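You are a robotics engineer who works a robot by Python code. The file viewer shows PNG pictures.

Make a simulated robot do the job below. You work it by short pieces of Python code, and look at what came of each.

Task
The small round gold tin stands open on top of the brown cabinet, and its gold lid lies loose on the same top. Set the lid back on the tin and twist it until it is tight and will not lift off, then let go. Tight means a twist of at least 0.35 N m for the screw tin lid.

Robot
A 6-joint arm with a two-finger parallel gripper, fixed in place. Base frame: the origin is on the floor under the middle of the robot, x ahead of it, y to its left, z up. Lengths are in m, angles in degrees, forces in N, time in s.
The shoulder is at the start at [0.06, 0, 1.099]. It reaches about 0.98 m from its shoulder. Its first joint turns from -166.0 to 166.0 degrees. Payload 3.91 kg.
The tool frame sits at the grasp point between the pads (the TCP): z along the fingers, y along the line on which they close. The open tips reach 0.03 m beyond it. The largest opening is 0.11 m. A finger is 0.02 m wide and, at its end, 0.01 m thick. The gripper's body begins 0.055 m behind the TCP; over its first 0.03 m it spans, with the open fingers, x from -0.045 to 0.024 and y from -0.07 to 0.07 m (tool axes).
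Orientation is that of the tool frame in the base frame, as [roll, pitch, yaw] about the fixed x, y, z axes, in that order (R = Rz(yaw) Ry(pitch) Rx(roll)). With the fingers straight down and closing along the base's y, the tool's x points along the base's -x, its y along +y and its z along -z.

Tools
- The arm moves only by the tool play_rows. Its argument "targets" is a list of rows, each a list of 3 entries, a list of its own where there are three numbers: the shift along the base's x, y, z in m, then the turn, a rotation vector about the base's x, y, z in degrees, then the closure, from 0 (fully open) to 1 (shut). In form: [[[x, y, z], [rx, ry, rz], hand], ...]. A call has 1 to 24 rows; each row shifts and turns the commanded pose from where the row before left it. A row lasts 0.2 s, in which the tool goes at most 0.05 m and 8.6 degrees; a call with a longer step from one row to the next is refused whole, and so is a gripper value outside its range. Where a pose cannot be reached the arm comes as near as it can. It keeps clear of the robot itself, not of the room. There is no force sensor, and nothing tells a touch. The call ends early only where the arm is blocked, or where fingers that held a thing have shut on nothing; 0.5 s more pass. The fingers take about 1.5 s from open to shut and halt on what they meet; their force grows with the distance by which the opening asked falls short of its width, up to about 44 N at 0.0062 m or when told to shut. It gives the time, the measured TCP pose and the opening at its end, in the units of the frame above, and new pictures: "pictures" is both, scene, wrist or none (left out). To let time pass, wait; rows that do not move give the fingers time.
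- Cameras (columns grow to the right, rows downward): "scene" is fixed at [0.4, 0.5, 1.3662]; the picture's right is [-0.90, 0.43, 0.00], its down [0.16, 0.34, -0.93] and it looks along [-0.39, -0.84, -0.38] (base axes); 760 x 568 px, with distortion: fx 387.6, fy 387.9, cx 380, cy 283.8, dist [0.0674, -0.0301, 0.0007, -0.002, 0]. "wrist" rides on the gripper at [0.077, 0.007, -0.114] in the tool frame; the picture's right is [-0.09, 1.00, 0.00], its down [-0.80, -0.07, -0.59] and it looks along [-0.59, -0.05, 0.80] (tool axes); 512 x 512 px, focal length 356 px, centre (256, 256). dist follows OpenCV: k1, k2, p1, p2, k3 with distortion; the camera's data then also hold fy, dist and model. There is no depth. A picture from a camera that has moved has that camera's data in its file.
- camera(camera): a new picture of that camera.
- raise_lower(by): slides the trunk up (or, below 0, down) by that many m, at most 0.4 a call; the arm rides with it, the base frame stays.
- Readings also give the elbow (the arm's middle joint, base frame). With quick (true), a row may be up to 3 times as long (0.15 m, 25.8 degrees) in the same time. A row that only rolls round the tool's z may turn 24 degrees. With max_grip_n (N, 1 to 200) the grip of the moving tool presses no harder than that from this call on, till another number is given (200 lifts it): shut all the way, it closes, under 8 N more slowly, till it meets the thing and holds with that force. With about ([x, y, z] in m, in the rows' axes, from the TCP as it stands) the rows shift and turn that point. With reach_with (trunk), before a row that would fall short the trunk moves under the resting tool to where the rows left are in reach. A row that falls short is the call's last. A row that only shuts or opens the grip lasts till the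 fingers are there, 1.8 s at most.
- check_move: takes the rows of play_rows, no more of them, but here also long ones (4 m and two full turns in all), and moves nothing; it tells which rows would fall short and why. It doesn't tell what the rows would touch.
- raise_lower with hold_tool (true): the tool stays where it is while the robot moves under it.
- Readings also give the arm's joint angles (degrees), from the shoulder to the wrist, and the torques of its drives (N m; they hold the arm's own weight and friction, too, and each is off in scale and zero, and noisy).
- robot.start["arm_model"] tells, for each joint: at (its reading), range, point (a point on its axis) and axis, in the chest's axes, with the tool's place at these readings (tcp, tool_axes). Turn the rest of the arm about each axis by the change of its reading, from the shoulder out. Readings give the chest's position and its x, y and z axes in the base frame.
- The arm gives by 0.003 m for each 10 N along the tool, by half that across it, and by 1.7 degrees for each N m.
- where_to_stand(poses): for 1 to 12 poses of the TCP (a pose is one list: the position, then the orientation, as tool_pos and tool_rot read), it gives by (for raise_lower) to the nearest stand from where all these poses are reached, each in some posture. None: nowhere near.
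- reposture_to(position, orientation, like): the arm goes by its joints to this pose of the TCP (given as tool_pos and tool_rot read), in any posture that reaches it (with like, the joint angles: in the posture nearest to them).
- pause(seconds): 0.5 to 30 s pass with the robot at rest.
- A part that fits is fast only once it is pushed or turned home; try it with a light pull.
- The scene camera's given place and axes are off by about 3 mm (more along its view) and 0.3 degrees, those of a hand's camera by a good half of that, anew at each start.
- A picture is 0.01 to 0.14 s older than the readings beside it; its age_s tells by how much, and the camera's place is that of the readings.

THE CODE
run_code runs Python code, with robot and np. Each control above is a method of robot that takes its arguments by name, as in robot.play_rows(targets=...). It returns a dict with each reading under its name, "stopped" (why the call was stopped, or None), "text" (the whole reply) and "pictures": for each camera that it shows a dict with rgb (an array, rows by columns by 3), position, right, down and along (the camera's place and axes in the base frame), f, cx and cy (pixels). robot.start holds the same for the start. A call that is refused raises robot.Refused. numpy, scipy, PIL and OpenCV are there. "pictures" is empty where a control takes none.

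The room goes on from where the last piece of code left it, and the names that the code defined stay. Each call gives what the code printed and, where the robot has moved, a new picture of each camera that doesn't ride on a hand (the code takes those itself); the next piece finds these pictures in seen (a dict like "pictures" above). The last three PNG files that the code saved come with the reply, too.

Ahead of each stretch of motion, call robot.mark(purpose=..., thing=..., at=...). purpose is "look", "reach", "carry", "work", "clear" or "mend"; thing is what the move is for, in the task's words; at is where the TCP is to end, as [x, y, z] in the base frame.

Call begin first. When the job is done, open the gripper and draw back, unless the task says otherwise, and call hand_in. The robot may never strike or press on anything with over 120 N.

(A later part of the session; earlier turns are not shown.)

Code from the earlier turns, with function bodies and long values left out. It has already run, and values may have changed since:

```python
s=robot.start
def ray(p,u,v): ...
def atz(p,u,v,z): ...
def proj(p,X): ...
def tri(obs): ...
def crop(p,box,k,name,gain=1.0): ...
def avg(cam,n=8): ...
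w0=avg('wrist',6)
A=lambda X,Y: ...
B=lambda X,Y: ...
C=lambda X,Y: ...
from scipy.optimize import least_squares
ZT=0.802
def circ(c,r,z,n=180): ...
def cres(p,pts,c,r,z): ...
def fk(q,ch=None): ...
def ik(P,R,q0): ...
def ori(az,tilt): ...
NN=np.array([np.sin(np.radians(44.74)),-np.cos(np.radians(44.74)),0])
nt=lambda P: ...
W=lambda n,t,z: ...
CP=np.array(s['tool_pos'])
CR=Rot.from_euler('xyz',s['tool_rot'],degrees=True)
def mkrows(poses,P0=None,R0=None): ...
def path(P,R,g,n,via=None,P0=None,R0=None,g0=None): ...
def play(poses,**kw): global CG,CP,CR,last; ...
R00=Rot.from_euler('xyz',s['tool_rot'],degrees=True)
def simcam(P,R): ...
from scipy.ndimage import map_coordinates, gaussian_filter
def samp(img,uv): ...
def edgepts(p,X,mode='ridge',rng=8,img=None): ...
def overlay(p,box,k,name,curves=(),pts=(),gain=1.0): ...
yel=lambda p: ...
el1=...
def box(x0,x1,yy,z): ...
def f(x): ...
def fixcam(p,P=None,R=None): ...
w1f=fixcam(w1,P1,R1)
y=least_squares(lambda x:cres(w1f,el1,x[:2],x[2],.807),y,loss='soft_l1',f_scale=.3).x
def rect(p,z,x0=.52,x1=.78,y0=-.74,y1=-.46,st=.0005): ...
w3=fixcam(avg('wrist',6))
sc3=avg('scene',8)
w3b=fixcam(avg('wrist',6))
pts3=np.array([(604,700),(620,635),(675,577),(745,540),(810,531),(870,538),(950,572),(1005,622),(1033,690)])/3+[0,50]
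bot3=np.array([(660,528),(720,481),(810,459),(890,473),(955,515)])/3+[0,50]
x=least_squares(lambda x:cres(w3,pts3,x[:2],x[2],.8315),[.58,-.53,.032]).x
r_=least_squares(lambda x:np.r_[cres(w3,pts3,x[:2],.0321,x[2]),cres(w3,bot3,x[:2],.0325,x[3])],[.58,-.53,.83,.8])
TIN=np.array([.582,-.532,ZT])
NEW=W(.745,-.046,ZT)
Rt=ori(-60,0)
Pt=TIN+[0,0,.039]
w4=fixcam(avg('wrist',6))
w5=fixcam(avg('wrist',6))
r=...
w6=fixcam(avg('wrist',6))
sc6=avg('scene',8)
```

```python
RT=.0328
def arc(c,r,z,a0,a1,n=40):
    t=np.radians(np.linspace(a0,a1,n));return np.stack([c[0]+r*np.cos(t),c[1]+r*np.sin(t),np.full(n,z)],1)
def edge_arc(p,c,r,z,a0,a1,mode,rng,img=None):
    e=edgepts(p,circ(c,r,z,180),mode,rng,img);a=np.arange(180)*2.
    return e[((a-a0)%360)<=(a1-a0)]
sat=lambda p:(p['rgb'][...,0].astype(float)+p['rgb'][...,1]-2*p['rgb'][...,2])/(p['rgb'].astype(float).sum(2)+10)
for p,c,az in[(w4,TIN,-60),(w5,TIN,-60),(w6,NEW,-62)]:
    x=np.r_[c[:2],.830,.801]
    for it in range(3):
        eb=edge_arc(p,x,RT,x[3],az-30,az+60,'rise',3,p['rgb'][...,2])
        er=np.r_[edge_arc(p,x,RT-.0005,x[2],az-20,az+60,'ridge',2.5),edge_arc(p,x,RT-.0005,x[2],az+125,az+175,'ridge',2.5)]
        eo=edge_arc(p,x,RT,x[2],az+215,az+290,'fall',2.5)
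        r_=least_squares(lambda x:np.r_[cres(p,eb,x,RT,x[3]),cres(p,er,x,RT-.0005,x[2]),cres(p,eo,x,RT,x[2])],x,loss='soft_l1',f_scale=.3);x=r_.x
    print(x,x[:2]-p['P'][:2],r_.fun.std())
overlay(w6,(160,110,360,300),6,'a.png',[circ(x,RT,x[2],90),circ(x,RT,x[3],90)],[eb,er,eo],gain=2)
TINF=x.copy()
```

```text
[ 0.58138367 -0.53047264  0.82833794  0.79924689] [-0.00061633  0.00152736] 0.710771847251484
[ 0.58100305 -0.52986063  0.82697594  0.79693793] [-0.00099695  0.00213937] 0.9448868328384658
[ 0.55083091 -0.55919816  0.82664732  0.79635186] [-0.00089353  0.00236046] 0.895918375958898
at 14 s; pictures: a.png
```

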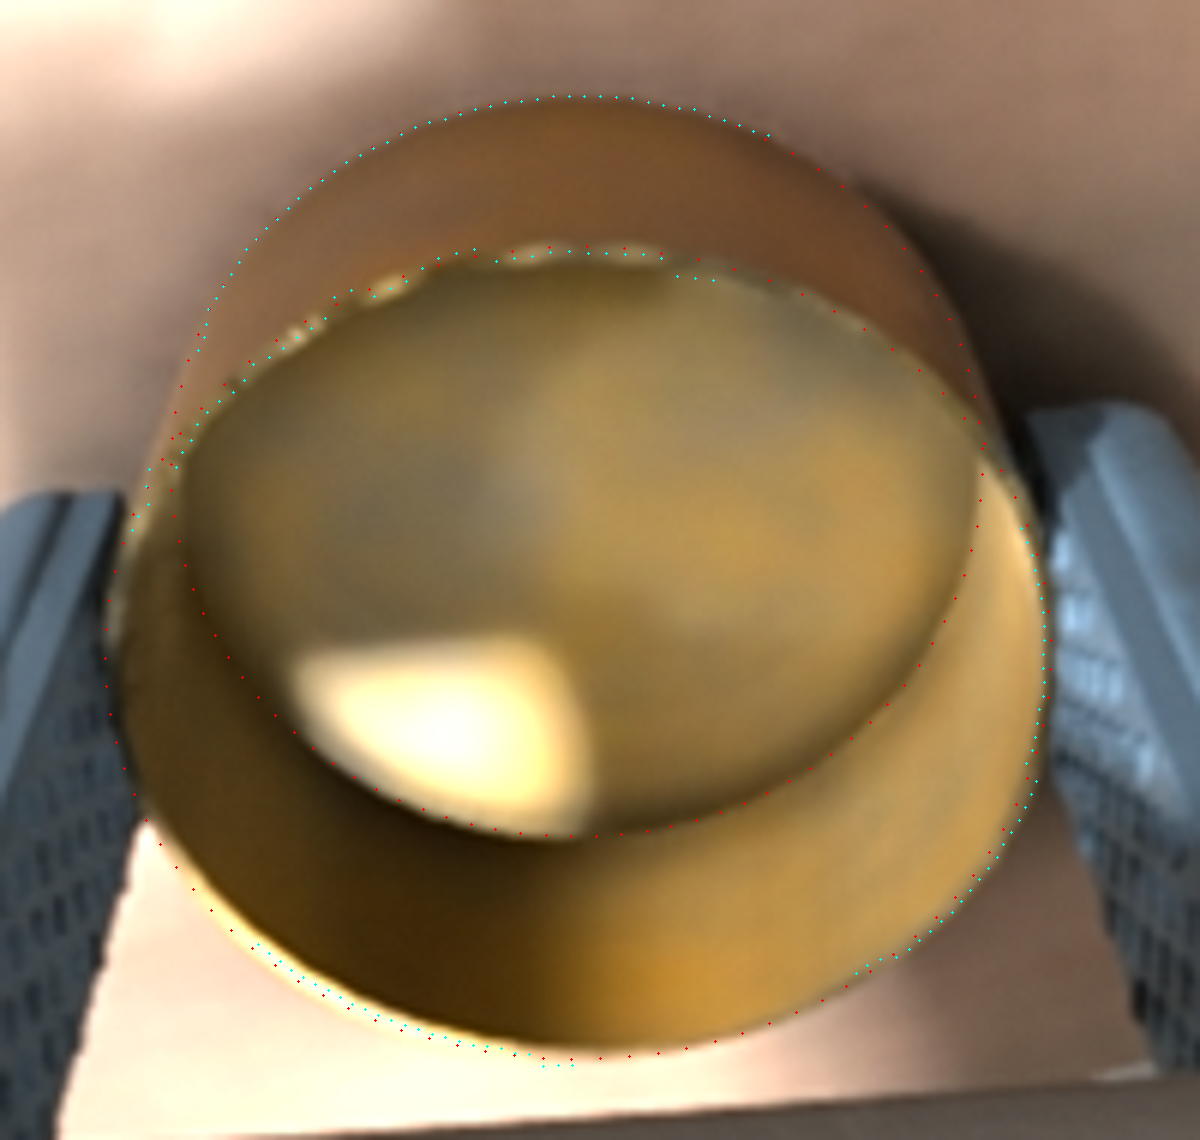

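```python
def tipsP(P,R,op,hw=.0095):
    return R.apply(np.array([[sx*hw,sy*(op/2+o),z] for sx in(-1,1) for sy in(-1,1) for o in (0,.01) for z in np.linspace(0,.03,7)]))+P
crop(sc6,(120,318,184,368),20,'a.png',2.5)
overlay(sc6,(120,318,184,368),20,'b.png',[tipsP(CP,CR,.0652),circ(NEW,RT,.829,60),circ(NEW,RT,.799,60)],gain=2.5)
def linepts(p,a,b,mode,rng=4,n=20):
    a=np.array(a,float);b=np.array(b,float);q=a+(b-a)*np.linspace(0,1,n)[:,None];t=(b-a)/np.linalg.norm(b-a);nn=np.array([-t[1],t[0]])
    d=np.arange(-rng,rng+.01,.1);v=samp(p['rgb'].astype(float).mean(2),q[:,None]+nn*d[None,:,None]);g=np.gradient(v,axis=1)
    return q+nn*d[(g*mode).argmax(1)][:,None]
E={'w1':(w1f,np.r_[linepts(w1f,(170,296),(370,212),1),linepts(w1f,(430,187),(480,166),1,n=6)]),
   'w4':(w4,linepts(w4,(458,265),(508,249),1)),'w6':(w6,linepts(w6,(445,260),(508,242),1)),
   'w0':(fixcam(w0,np.array(s['tool_pos']),R00),np.r_[linepts(w0,(3,190),(68,227),1),linepts(w0,(135,264),(188,294),1)])}
for k,(p,e) in E.items():
    print(k,[(z,np.mean([nt(atz(p,*u,z)) for u in e],0).round(4)) for z in(.796,.802)], np.std([nt(atz(p,*u,.8))[0] for u in e]))
p,e=E['w1'];print([nt(atz(p,*u,.8)) for u in e[::5]])
```

```text
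w1 [(0.796, array([ 0.668 , -0.1268])), (0.802, array([ 0.6696, -0.1267]))] 0.0005438330974387446
w4 [(0.796, array([ 0.6652, -0.1075])), (0.802, array([ 0.671 , -0.1046]))] 8.046738469714653e-05
w6 [(0.796, array([ 0.6658, -0.144 ])), (0.802, array([ 0.6715, -0.1413]))] 5.8949130612751484e-05
w0 [(0.796, array([ 0.6704, -0.4443])), (0.802, array([ 0.6652, -0.4446]))] 0.0006759992603546074
[array([0.6683, 0.0084]), array([ 0.6685, -0.0447]), array([ 0.6688, -0.0955]), array([ 0.6694, -0.144 ]), array([ 0.6697, -0.2322]), array([ 0.6699, -0.2728])]
at 14 s; pictures: a.png, b.png
```

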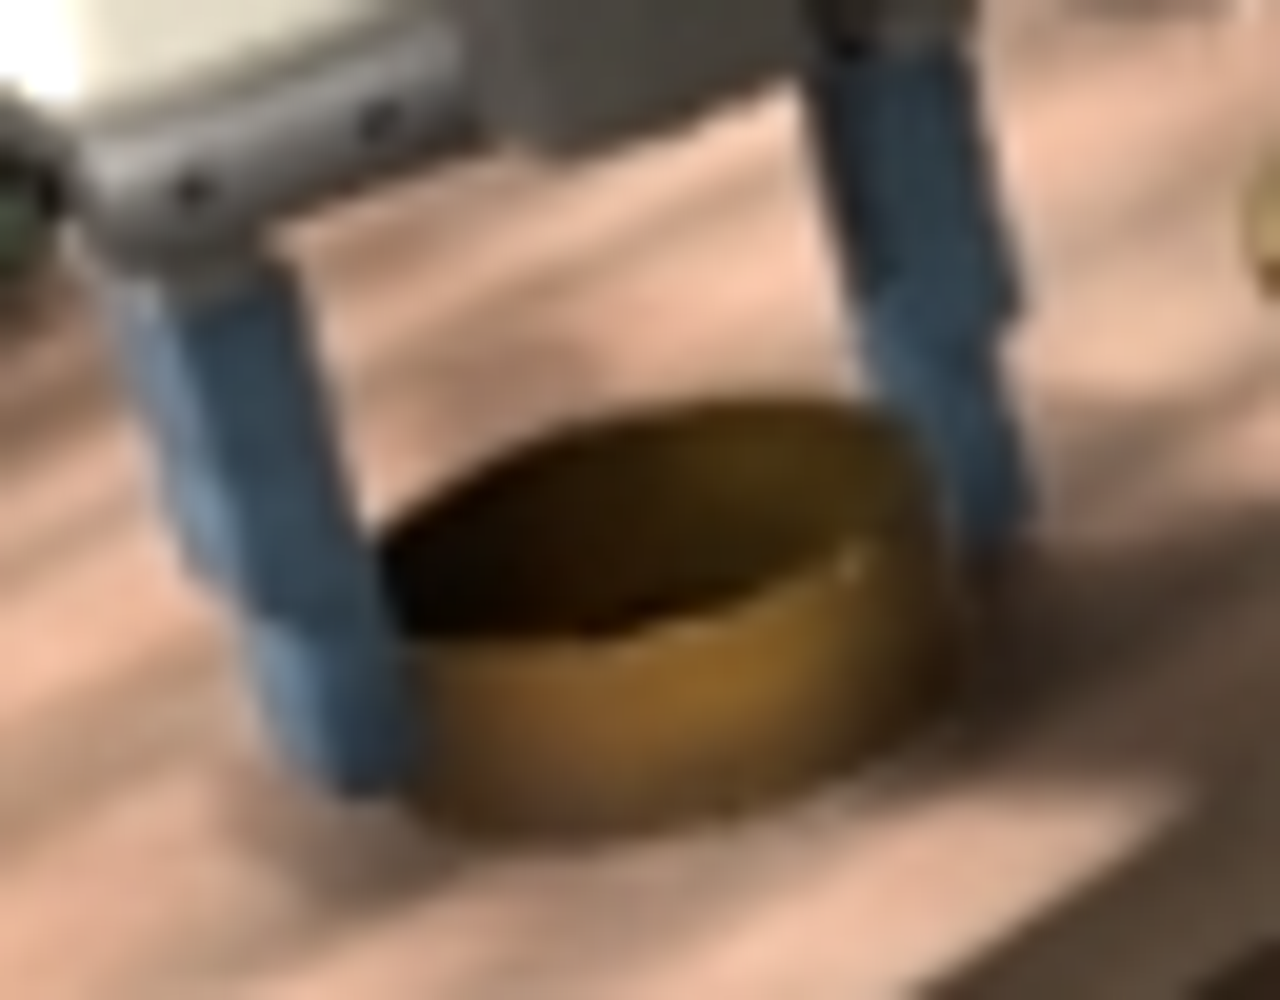

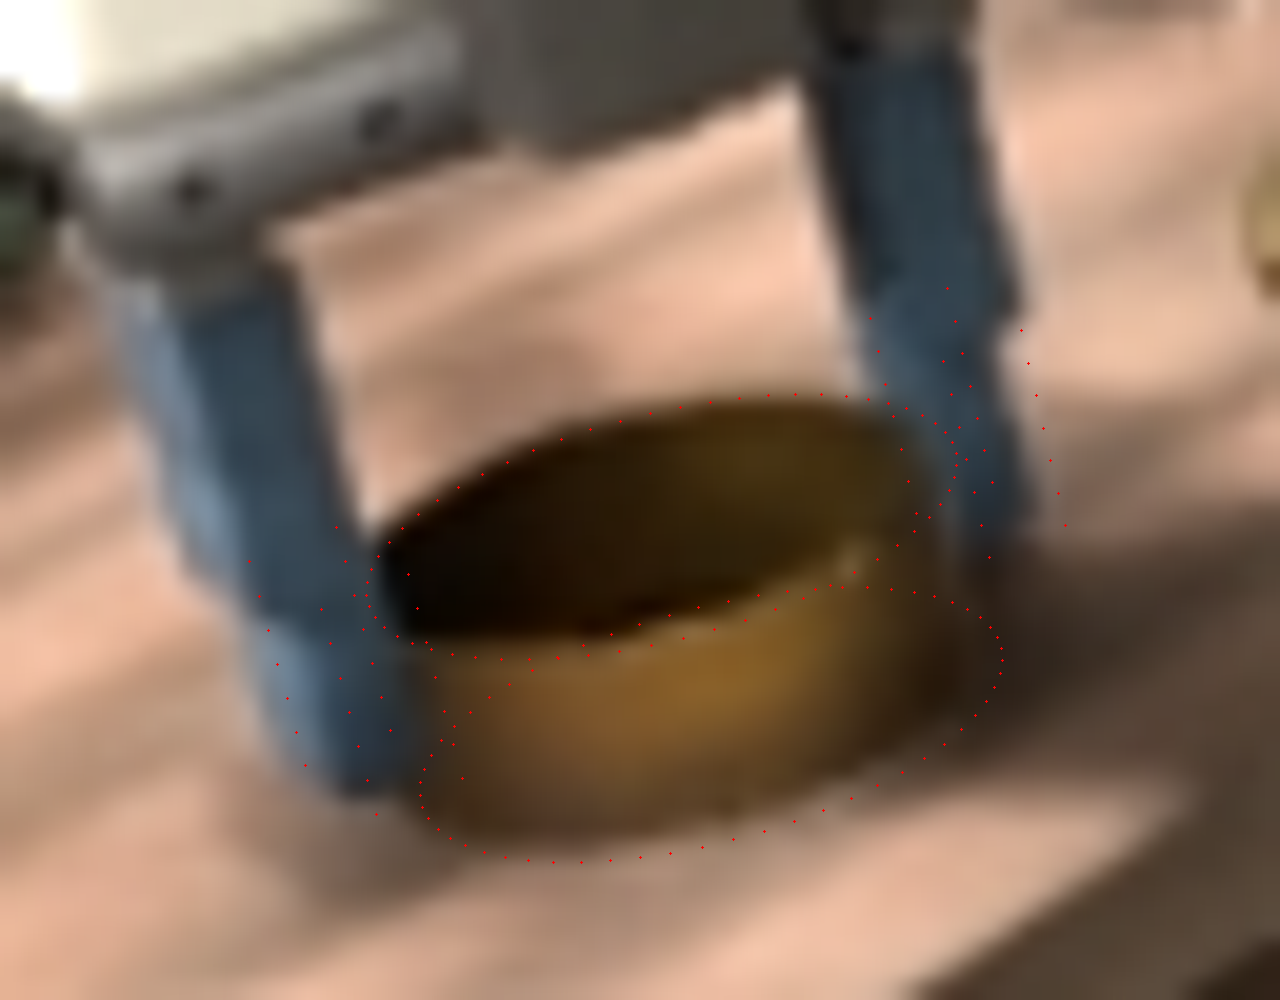

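```python
ZT=.7995;ZR=.829
y=least_squares(lambda x:cres(w1f,el1,x[:2],x[2],ZT+.005),y,loss='soft_l1',f_scale=.3).x;print(y)
LID=np.array([y[0],y[1],ZT]);Rl=ori(-71,0);Pl=LID+[0,0,.0308]
Pa=Pl+[0,0,.022]
ps=path(Pa,Rl,.24,13,via=[CP+[0,0,.045],CP+[0,0,.06],Pa+[0,0,.04]])
for P,R,g in ps: print(np.round(np.linalg.norm(P[:2]-CP[:2]),4),round(P[2]-.03,4),end=' | ')
ck=robot.check_move(targets=mkrows(ps+[(Pl,Rl,.24)]))['text'];print(ck)
if 'every row' in ck:
    robot.mark(purpose='clear',thing='gold tin',at=[float(v) for v in CP])
    r=play([(CP,CR,.24)])
    w7=fixcam(avg('wrist',6))
    robot.mark(purpose='reach',thing='gold lid',at=[float(v) for v in Pl])
    r=play(ps)
    w8=fixcam(avg('wrist',6));sc8=avg('scene',8)
    overlay(w8,(0,50,512,330),3,'a.png',[circ(LID,y[2],ZT+.005,60),circ(NEW,.032,ZR,60)],gain=1.2)
```

```text
[ 0.45290198 -0.66373511  0.03493667]
0.0 0.814 | 0.0001 0.8217 | 0.0013 0.8321 | 0.0054 0.8427 | 0.0154 0.8515 | 0.0329 0.8571 | 0.0573 0.8584 | 0.0851 0.8556 | 0.1107 0.8492 | 0.1292 0.8406 | 0.139 0.8317 | 0.1419 0.8249 | 0.1421 0.8223 | every row is in reach
t 14.5 stopped None pos [0.5526, -0.5627, 0.841] err mm [ 0.9 -1.1 -0. ] roterr [ 0.31  0.05 -0.3 ] open 0.084
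  q [48.8, 75.2, 0.0, 39.2, 0.0, 65.8, -166.5] tau [-1.71, -43.58, -0.61, -8.48, -0.18, -0.17, -0.23] chest [0.0008, -0.001, 1.0989]
t 17.7 stopped None pos [0.4524, -0.6644, 0.8519] err mm [-0.5 -0.7 -0.4] roterr [-0.09 -0.03  0.2 ] open 0.084
  q [59.4, 85.4, 0.0, 16.0, -0.1, 78.6, -168.5] tau [-1.79, -44.12, -0.97, -8.07, -0.18, -0.15, -0.25] chest [0.0008, -0.001, 1.0989]
at 18 s; pictures: scene, a.png
```

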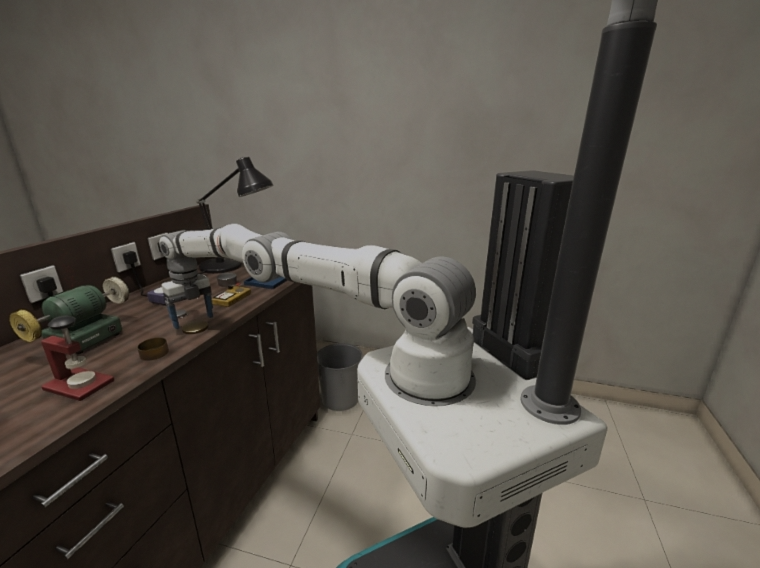

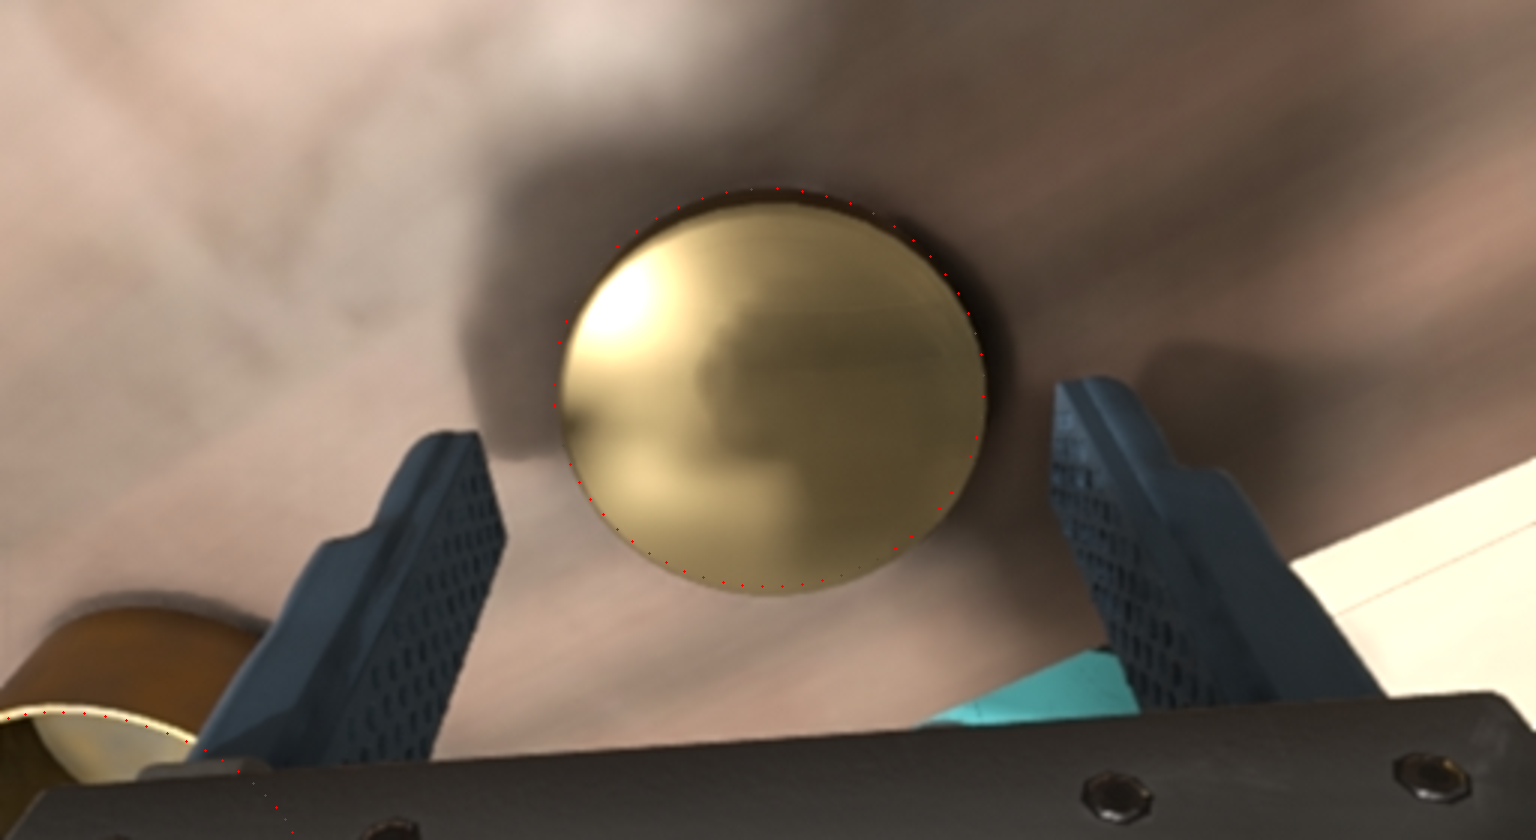

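```python
az=-71;x=np.r_[LID[:2],.0345,.807]
for it in range(3):
    et=np.r_[edge_arc(w8,x,x[2],x[3],az-70,az+20,'fall',3),edge_arc(w8,x,x[2],x[3],az+110,az+250,'fall',3,yel(w8))]
    eb=edge_arc(w8,x,x[2],ZT,az-5,az+50,'rise',3)
    r_=least_squares(lambda x:np.r_[cres(w8,et,x,x[2],x[3]),cres(w8,eb,x,x[2],ZT)],x,loss='soft_l1',f_scale=.3);x=r_.x
print(x,x[:2]-LID[:2],r_.fun.std());L8=x
overlay(w8,(170,100,345,260),7,'a.png',[circ(x,x[2],x[3],90),circ(x,x[2],ZT,90)],[et,eb],gain=1.6)
crop(w8,(200,100,320,150),12,'b.png',3)
```

```text
[ 0.45216758 -0.66343311  0.03424405  0.80765546] [-0.0007344  0.000302 ] 0.4779664759803256
at 18 s; pictures: a.png, b.png
```

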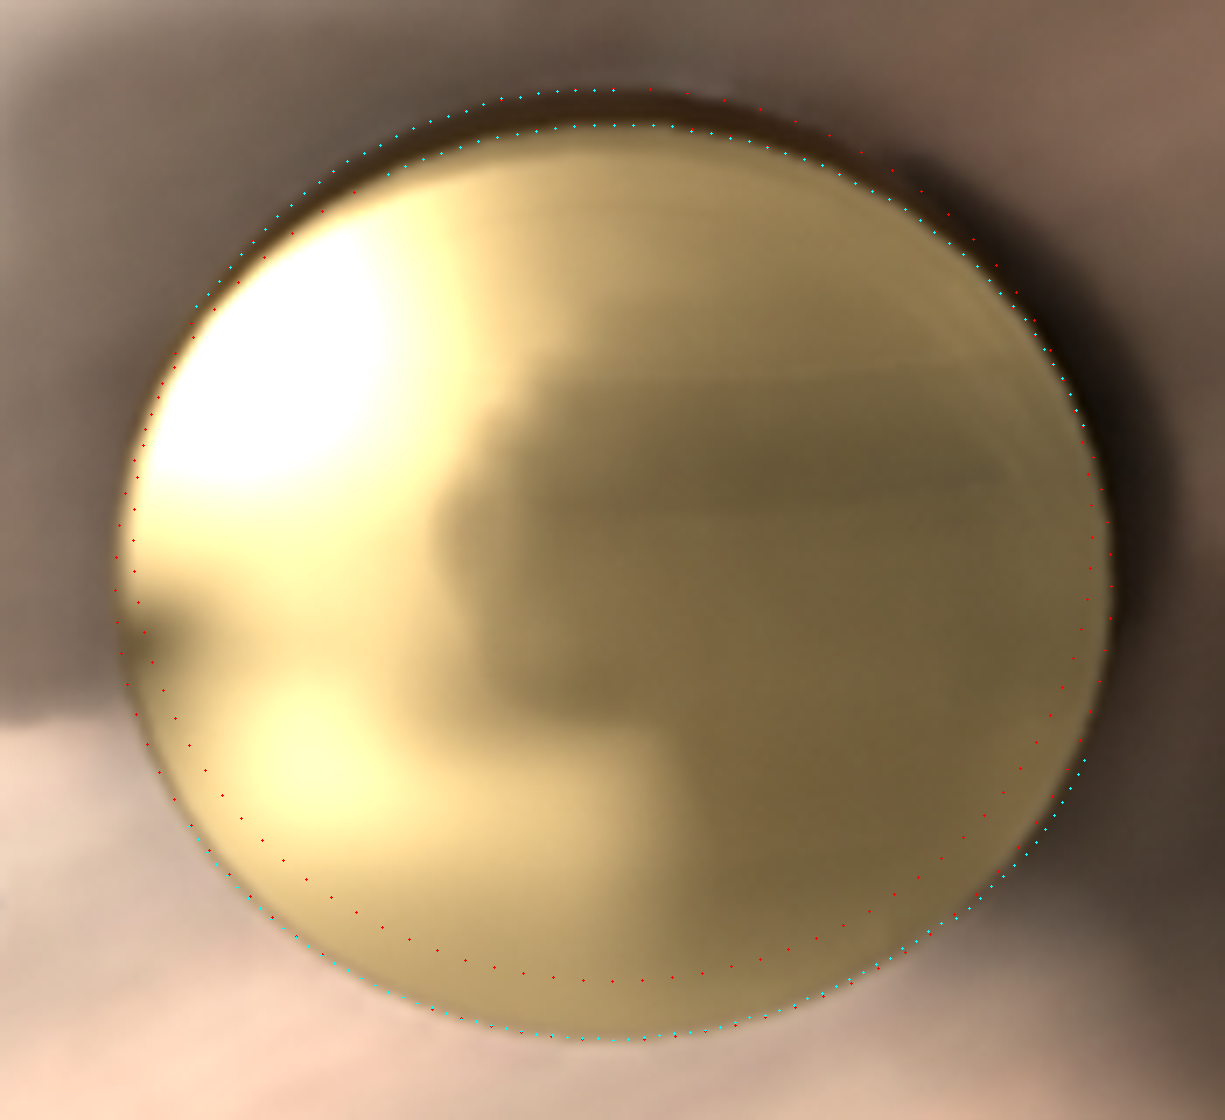

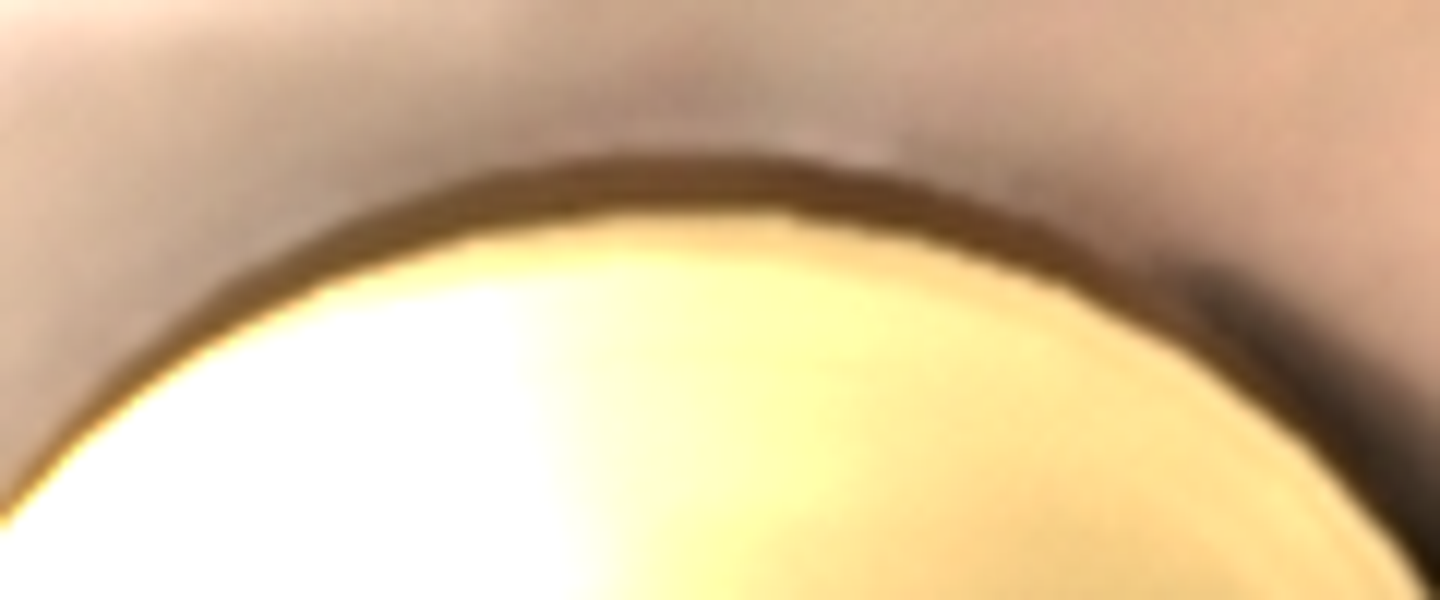

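```python
LID=np.array([.4523,-.6634,ZT]);Pl=LID+[0,0,.0307]
robot.mark(purpose='reach',thing='gold lid',at=[float(v) for v in Pl])
r=play(path(Pl,Rl,.24,5))
w9=fixcam(avg('wrist',6));sc9=avg('scene',8)
overlay(w9,(110,90,410,290),5,'a.png',[circ(LID,.03424,.8077,60)],gain=1.8)
crop(sc9,(160,290,230,345),16,'b.png',2.2)
```

```text
t 19.1 stopped None pos [0.4531, -0.6636, 0.8295] err mm [ 0.8 -0.2 -0.7] roterr [-0.   0.   0.2] open 0.084
  q [59.4, 88.1, 0.0, 13.8, -0.1, 78.1, -168.6] tau [-1.69, -44.44, -1.37, -8.42, -0.02, -0.17, -0.3] chest [0.0007, -0.0009, 1.0989]
at 19 s; pictures: scene, a.png, b.png
```

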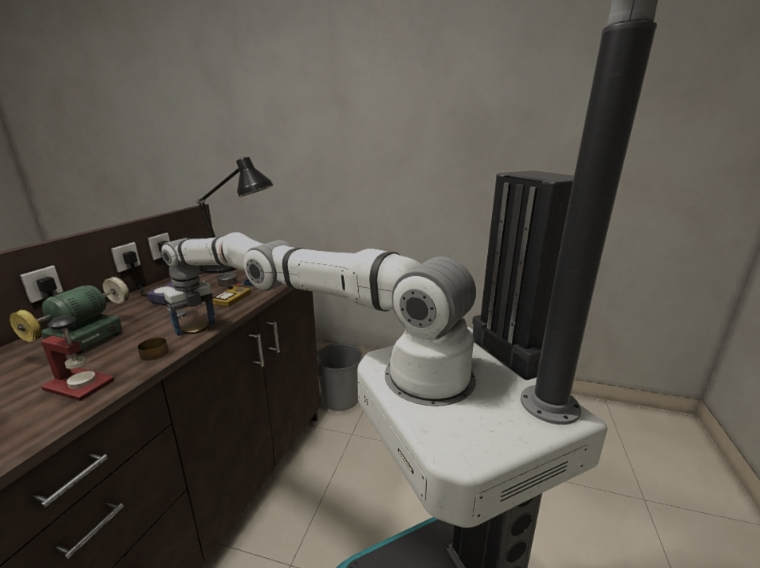

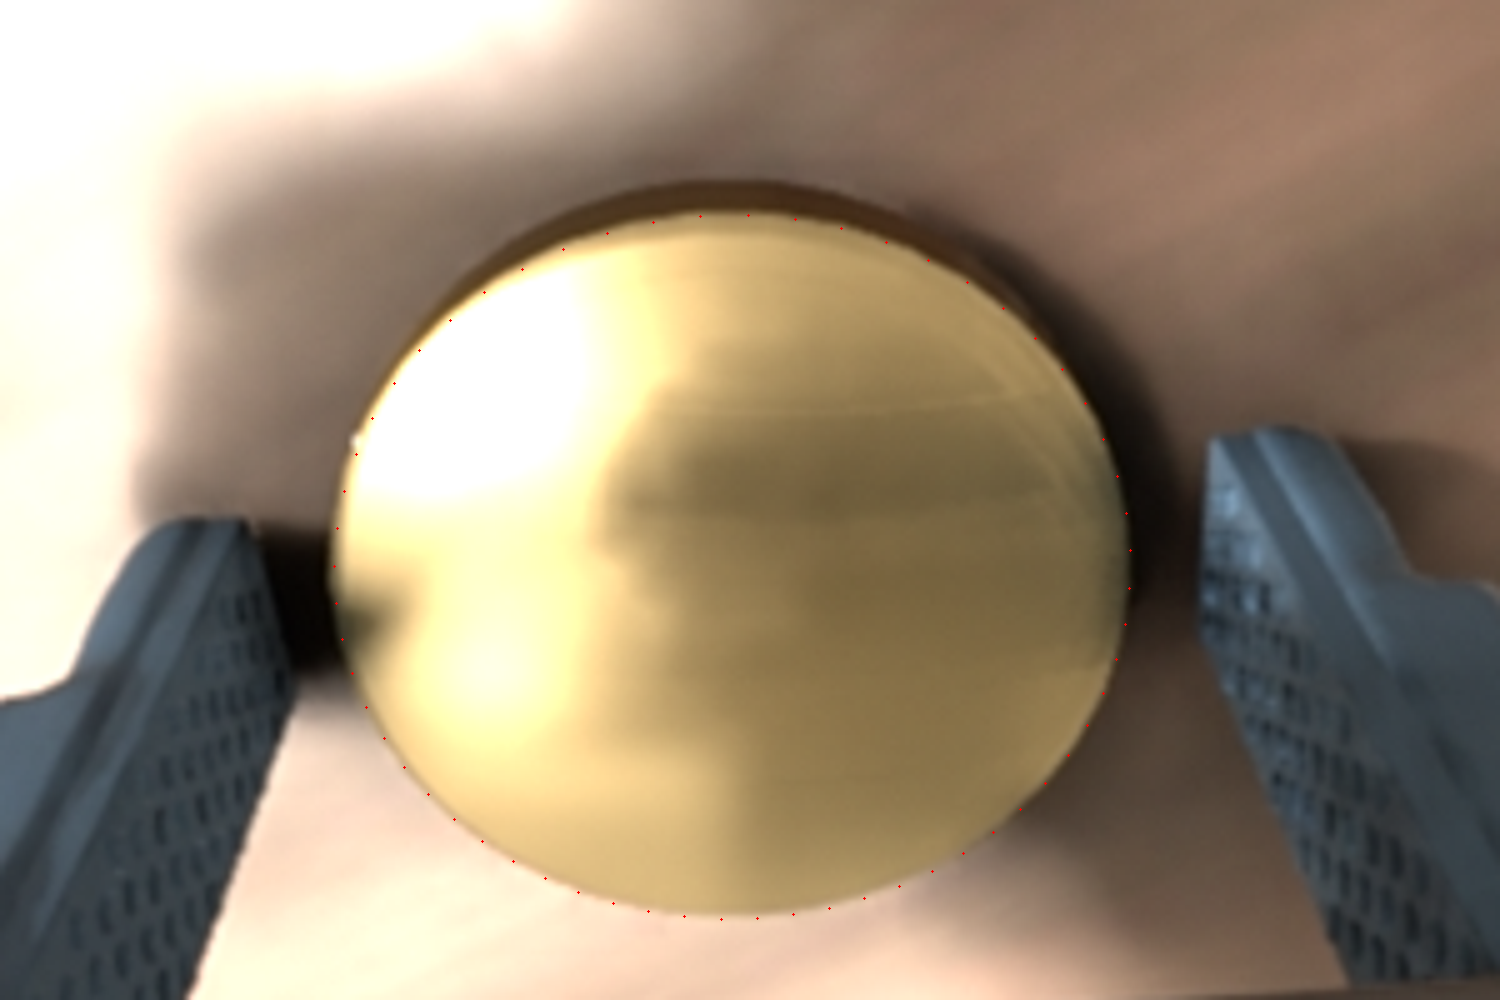

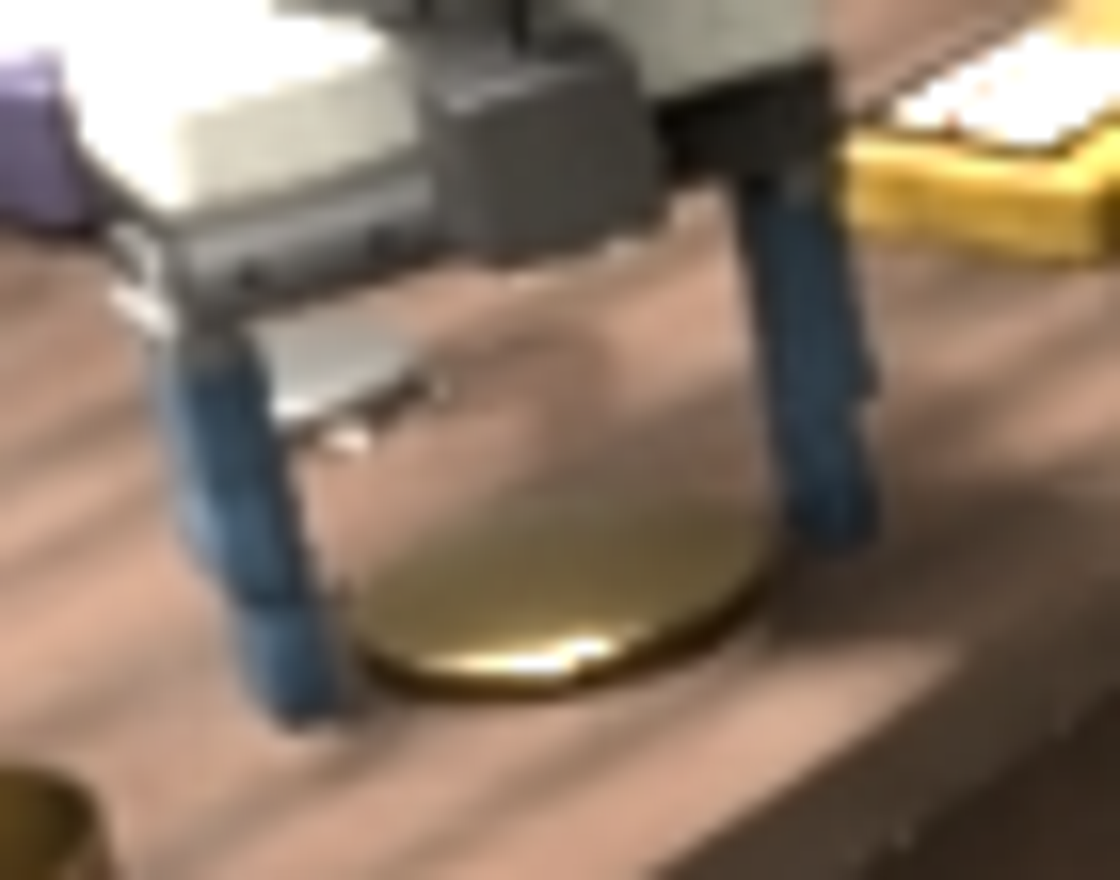

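```python
r=play([(CP,CR,1.0)],max_grip_n=200)
w10=fixcam(avg('wrist',6))
def fitlid(p,az,rfix=.03424):
    x=np.r_[p['P'][:2],p['P'][2]-.0225]
    for it in range(3):
        et=np.r_[edge_arc(p,x,rfix,x[2],az-70,az+20,'fall',3),edge_arc(p,x,rfix,x[2],az+120,az+240,'fall',3,yel(p))]
        r_=least_squares(lambda x:cres(p,et,x,rfix,x[2]),x,loss='soft_l1',f_scale=.3);x=r_.x
    return p['R'].inv().apply(x-p['P']),r_.fun.std()
print(fitlid(w9,-71),fitlid(w10,-71))
def fittin(p,c,az):
    x=np.r_[c[:2],.0322]
    for it in range(3):
        eb=edge_arc(p,x,x[2],ZT,az-30,az+60,'rise',3,p['rgb'][...,2])
        er=np.r_[edge_arc(p,x,x[2]-.0004,ZR,az-20,az+60,'ridge',2.5),edge_arc(p,x,x[2]-.0004,ZR,az+125,az+165,'ridge',2.5)]
        eo=edge_arc(p,x,x[2],ZR,az+215,az+290,'fall',2.5)
        r_=least_squares(lambda x:np.r_[cres(p,eb,x,x[2],ZT),cres(p,er,x,x[2]-.0004,ZR),cres(p,eo,x,x[2],ZR)],x,loss='soft_l1',f_scale=.3);x=r_.x
    return x,r_.fun.std()
print(fittin(w7,NEW,-62),NEW)
crop(w10,(110,90,410,290),5,'a.png',1.5)
```

```text
t 20.1 stopped None pos [0.4532, -0.6635, 0.8295] err mm [ 0.9 -0.1 -0.7] roterr [-0.09 -0.03 -0.2 ] open 0.0684
  q [59.4, 88.2, 0.0, 13.6, 0.0, 78.2, -168.2] tau [-1.72, -43.11, -0.7, -8.61, -0.29, -0.05, -0.08] chest [0.0007, -0.0009, 1.0988]
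(array([ 1.58248186e-04, -5.62160444e-05,  2.28106637e-02]), np.float64(0.5246374154007939)) (array([0.00016407, 0.00024363, 0.02286648]), np.float64(0.56958371651581))
(array([ 0.55097395, -0.56047301,  0.03244567]), np.float64(0.7818887943937003)) [ 0.55172444 -0.56155861  0.802     ]
at 20 s; pictures: scene, a.png
```

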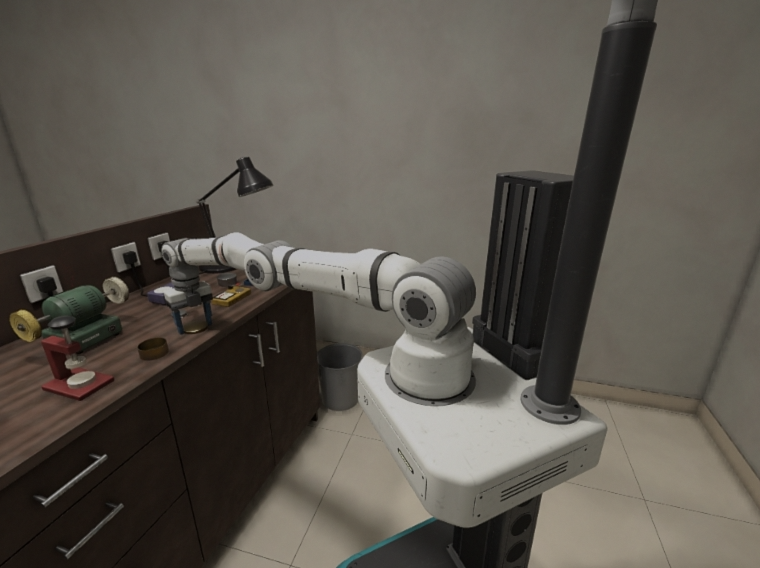

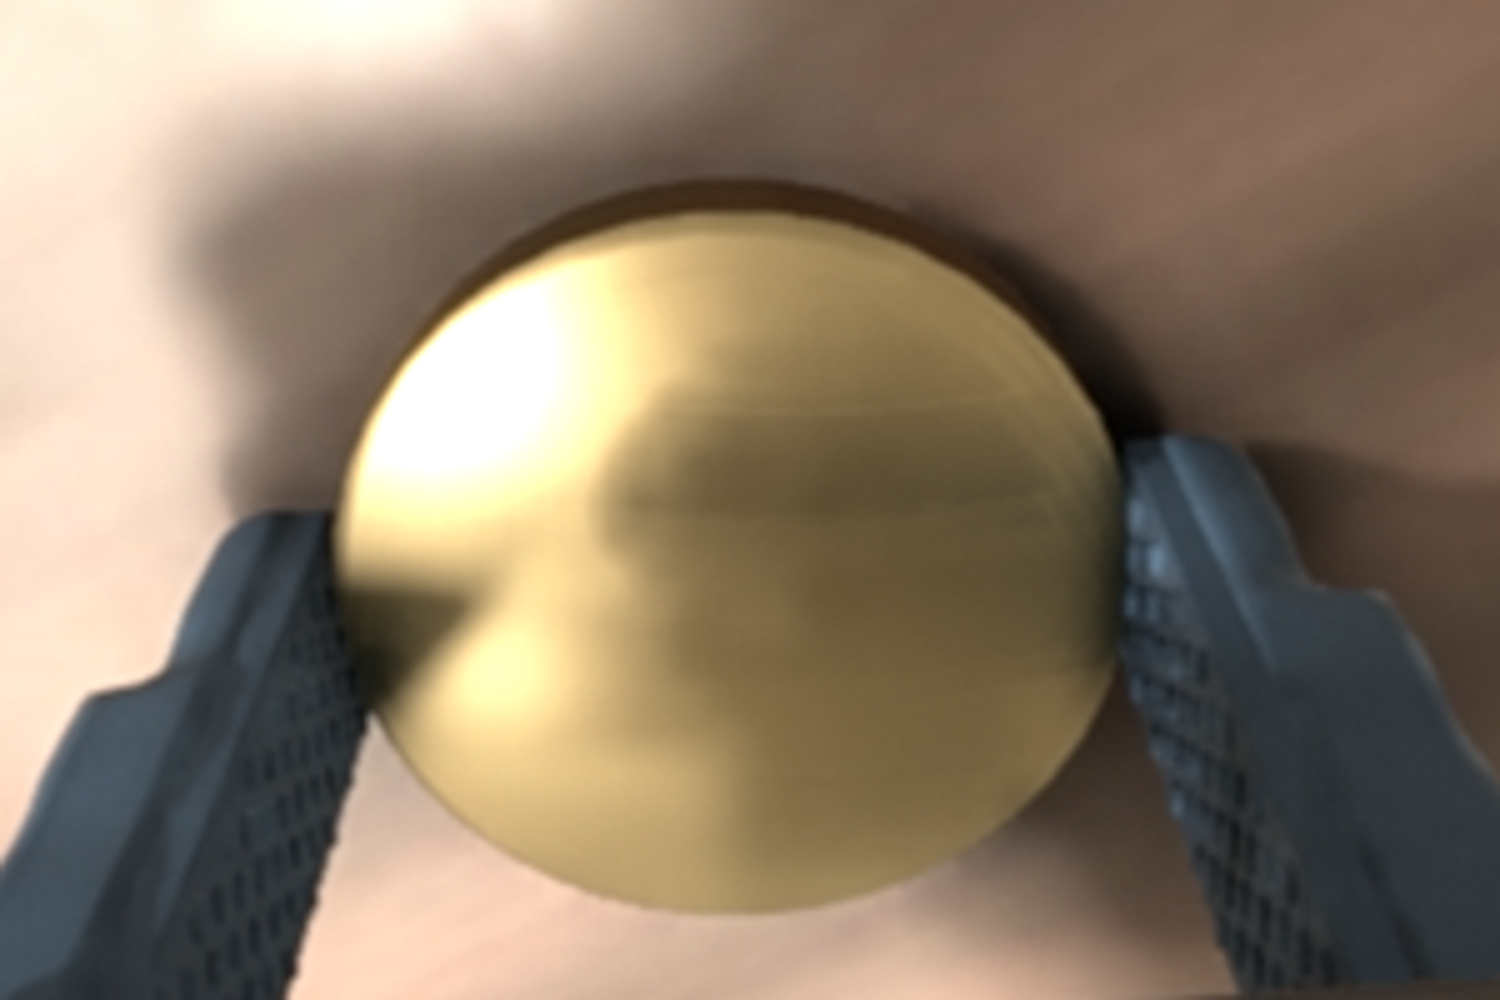

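```python
TIN=np.array([.5512,-.5608,ZT]);AZ=-60.
Ph=np.array([TIN[0],TIN[1],ZR+.031+.007])
ps=path(Ph,ori(AZ,0),1,13,via=[CP+[0,0,.05],CP+[0,0,.06]-.005*NN,Ph+[0,0,.025]])
for P,R,g in ps: print(np.round(np.linalg.norm(P[:2]-TIN[:2]),4),round(P[2]-.031,4),end=' | ')
robot.mark(purpose='carry',thing='gold lid',at=[float(TIN[0]),float(TIN[1]),ZR+.025])
r=play(ps)
w11=fixcam(avg('wrist',8));sc11=avg('scene',12)
print(fitlid(w11,AZ))
overlay(w11,(110,70,410,290),5,'a.png',[circ(TIN,.03245,ZT,90)],gain=1.6)
crop(sc11,(120,312,184,368),18,'b.png',2.3)
```

```text
0.1425 0.8025 | 0.1424 0.811 | 0.1412 0.8221 | 0.137 0.8335 | 0.1271 0.843 | 0.1095 0.8498 | 0.085 0.8533 | 0.0572 0.8536 | 0.0316 0.8511 | 0.0129 0.8467 | 0.0032 0.8417 | 0.0002 0.8376 | 0.0 0.836 | t 23.1 stopped None pos [0.5522, -0.5605, 0.8671] err mm [1.  0.3 0.1] roterr [ 0.  -0.  -0.2] open 0.0683
  q [48.8, 72.0, 0.0, 41.8, -0.1, 66.2, -168.6] tau [-1.69, -42.05, -1.76, -7.86, -0.13, -0.14, -0.16] chest [0.0008, -0.001, 1.0988]
(array([1.88190138e-05, 2.37003914e-04, 2.32729203e-02]), np.float64(0.4542204822367851))
at 23 s; pictures: scene, a.png, b.png
```

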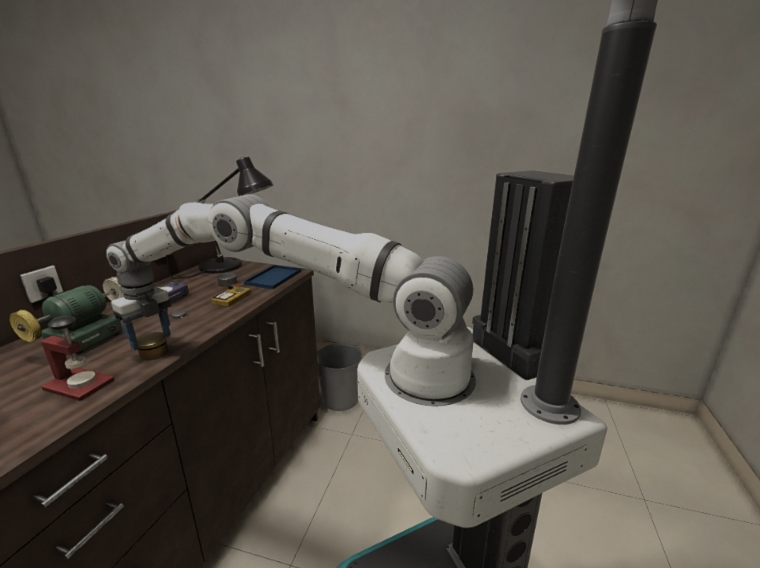

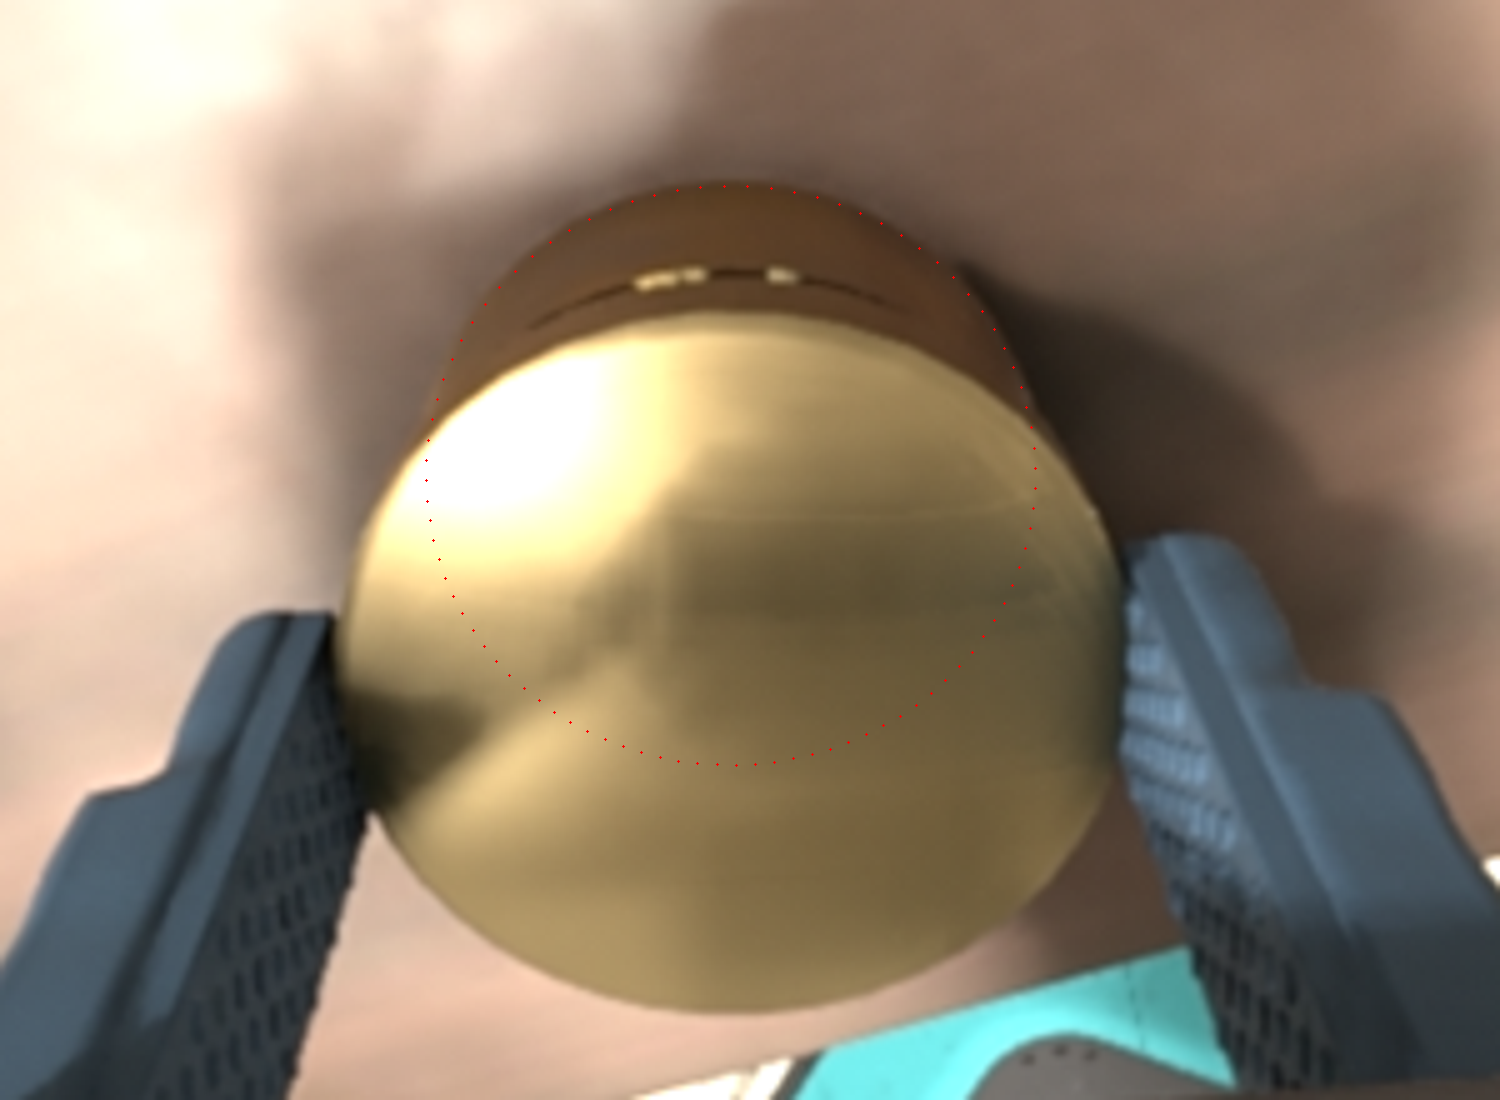

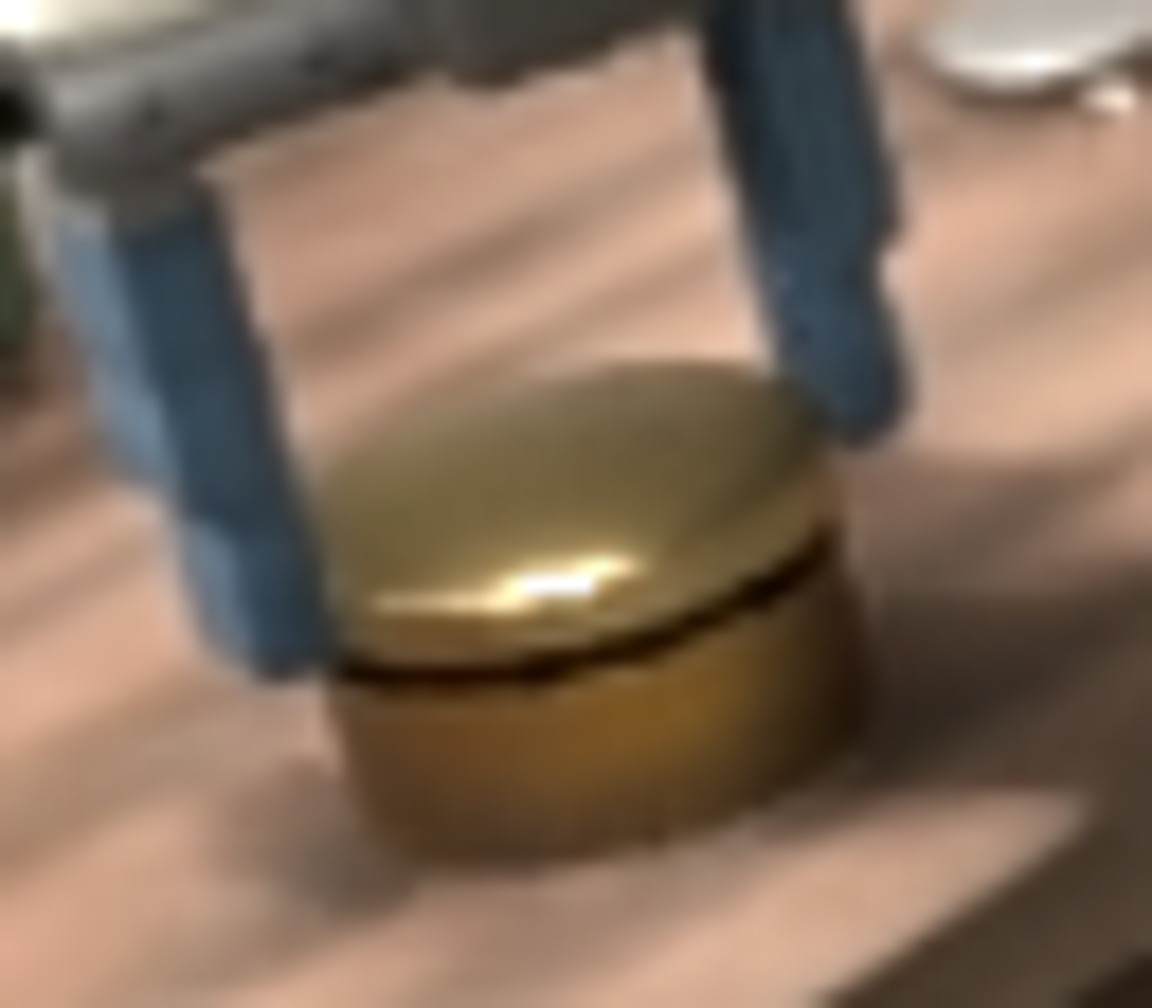

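```python
TIN=np.array([.5515,-.5612,ZT])
def tinbottom(p,az,a0=-30,a1=65):
    x=np.r_[TIN[:2],ZT]
    for it in range(3):
        eb=edge_arc(p,x,.03245,x[2],az+a0,az+a1,'fall',6 if it==0 else 2.5,sat(p))
        u=p['R'].apply([0,1,0])[:2]
        r_=least_squares(lambda v:cres(p,eb,TIN[:2]+v[0]*u,.03245,v[1]),[0,x[2]],loss='soft_l1',f_scale=.3);x=np.r_[TIN[:2]+r_.x[0]*u,r_.x[1]]
    return 'side %.4f  TCP above tin bottom %.4f  res %.2f'%(r_.x[0],p['P'][2]-x[2],r_.fun.std())
print(tinbottom(w11,AZ))
r=play(path(np.array([TIN[0],TIN[1],.8525]),ori(AZ,0),1,6,via=[np.array([TIN[0],TIN[1],.863])]))
w12=fixcam(avg('wrist',8));sc12=avg('scene',12)
print(fitlid(w12,AZ),tinbottom(w12,AZ))
overlay(w12,(110,70,410,290),5,'a.png',[circ(TIN,.03245,ZT,90)],gain=1.6)
crop(sc12,(120,312,184,368),18,'b.png',2.3)
```

```text
side -0.0001  TCP above tin bottom 0.0671  res 0.20
t 24.5 stopped None pos [0.5518, -0.5625, 0.8548] err mm [ 0.3 -1.3  2.3] roterr [ 0.  -0.  -0.2] open 0.0683
  q [48.8, 73.3, 0.0, 41.1, 0.0, 65.6, -168.6] tau [-0.72, -41.02, -1.18, -7.84, -0.39, -0.23, -0.3] chest [0.0006, -0.0007, 1.0989]
(array([4.50998253e-05, 2.50783131e-04, 2.31841823e-02]), np.float64(0.5276887266840328)) side -0.0000  TCP above tin bottom 0.0557  res 0.57
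at 25 s; pictures: scene, a.png, b.png
```

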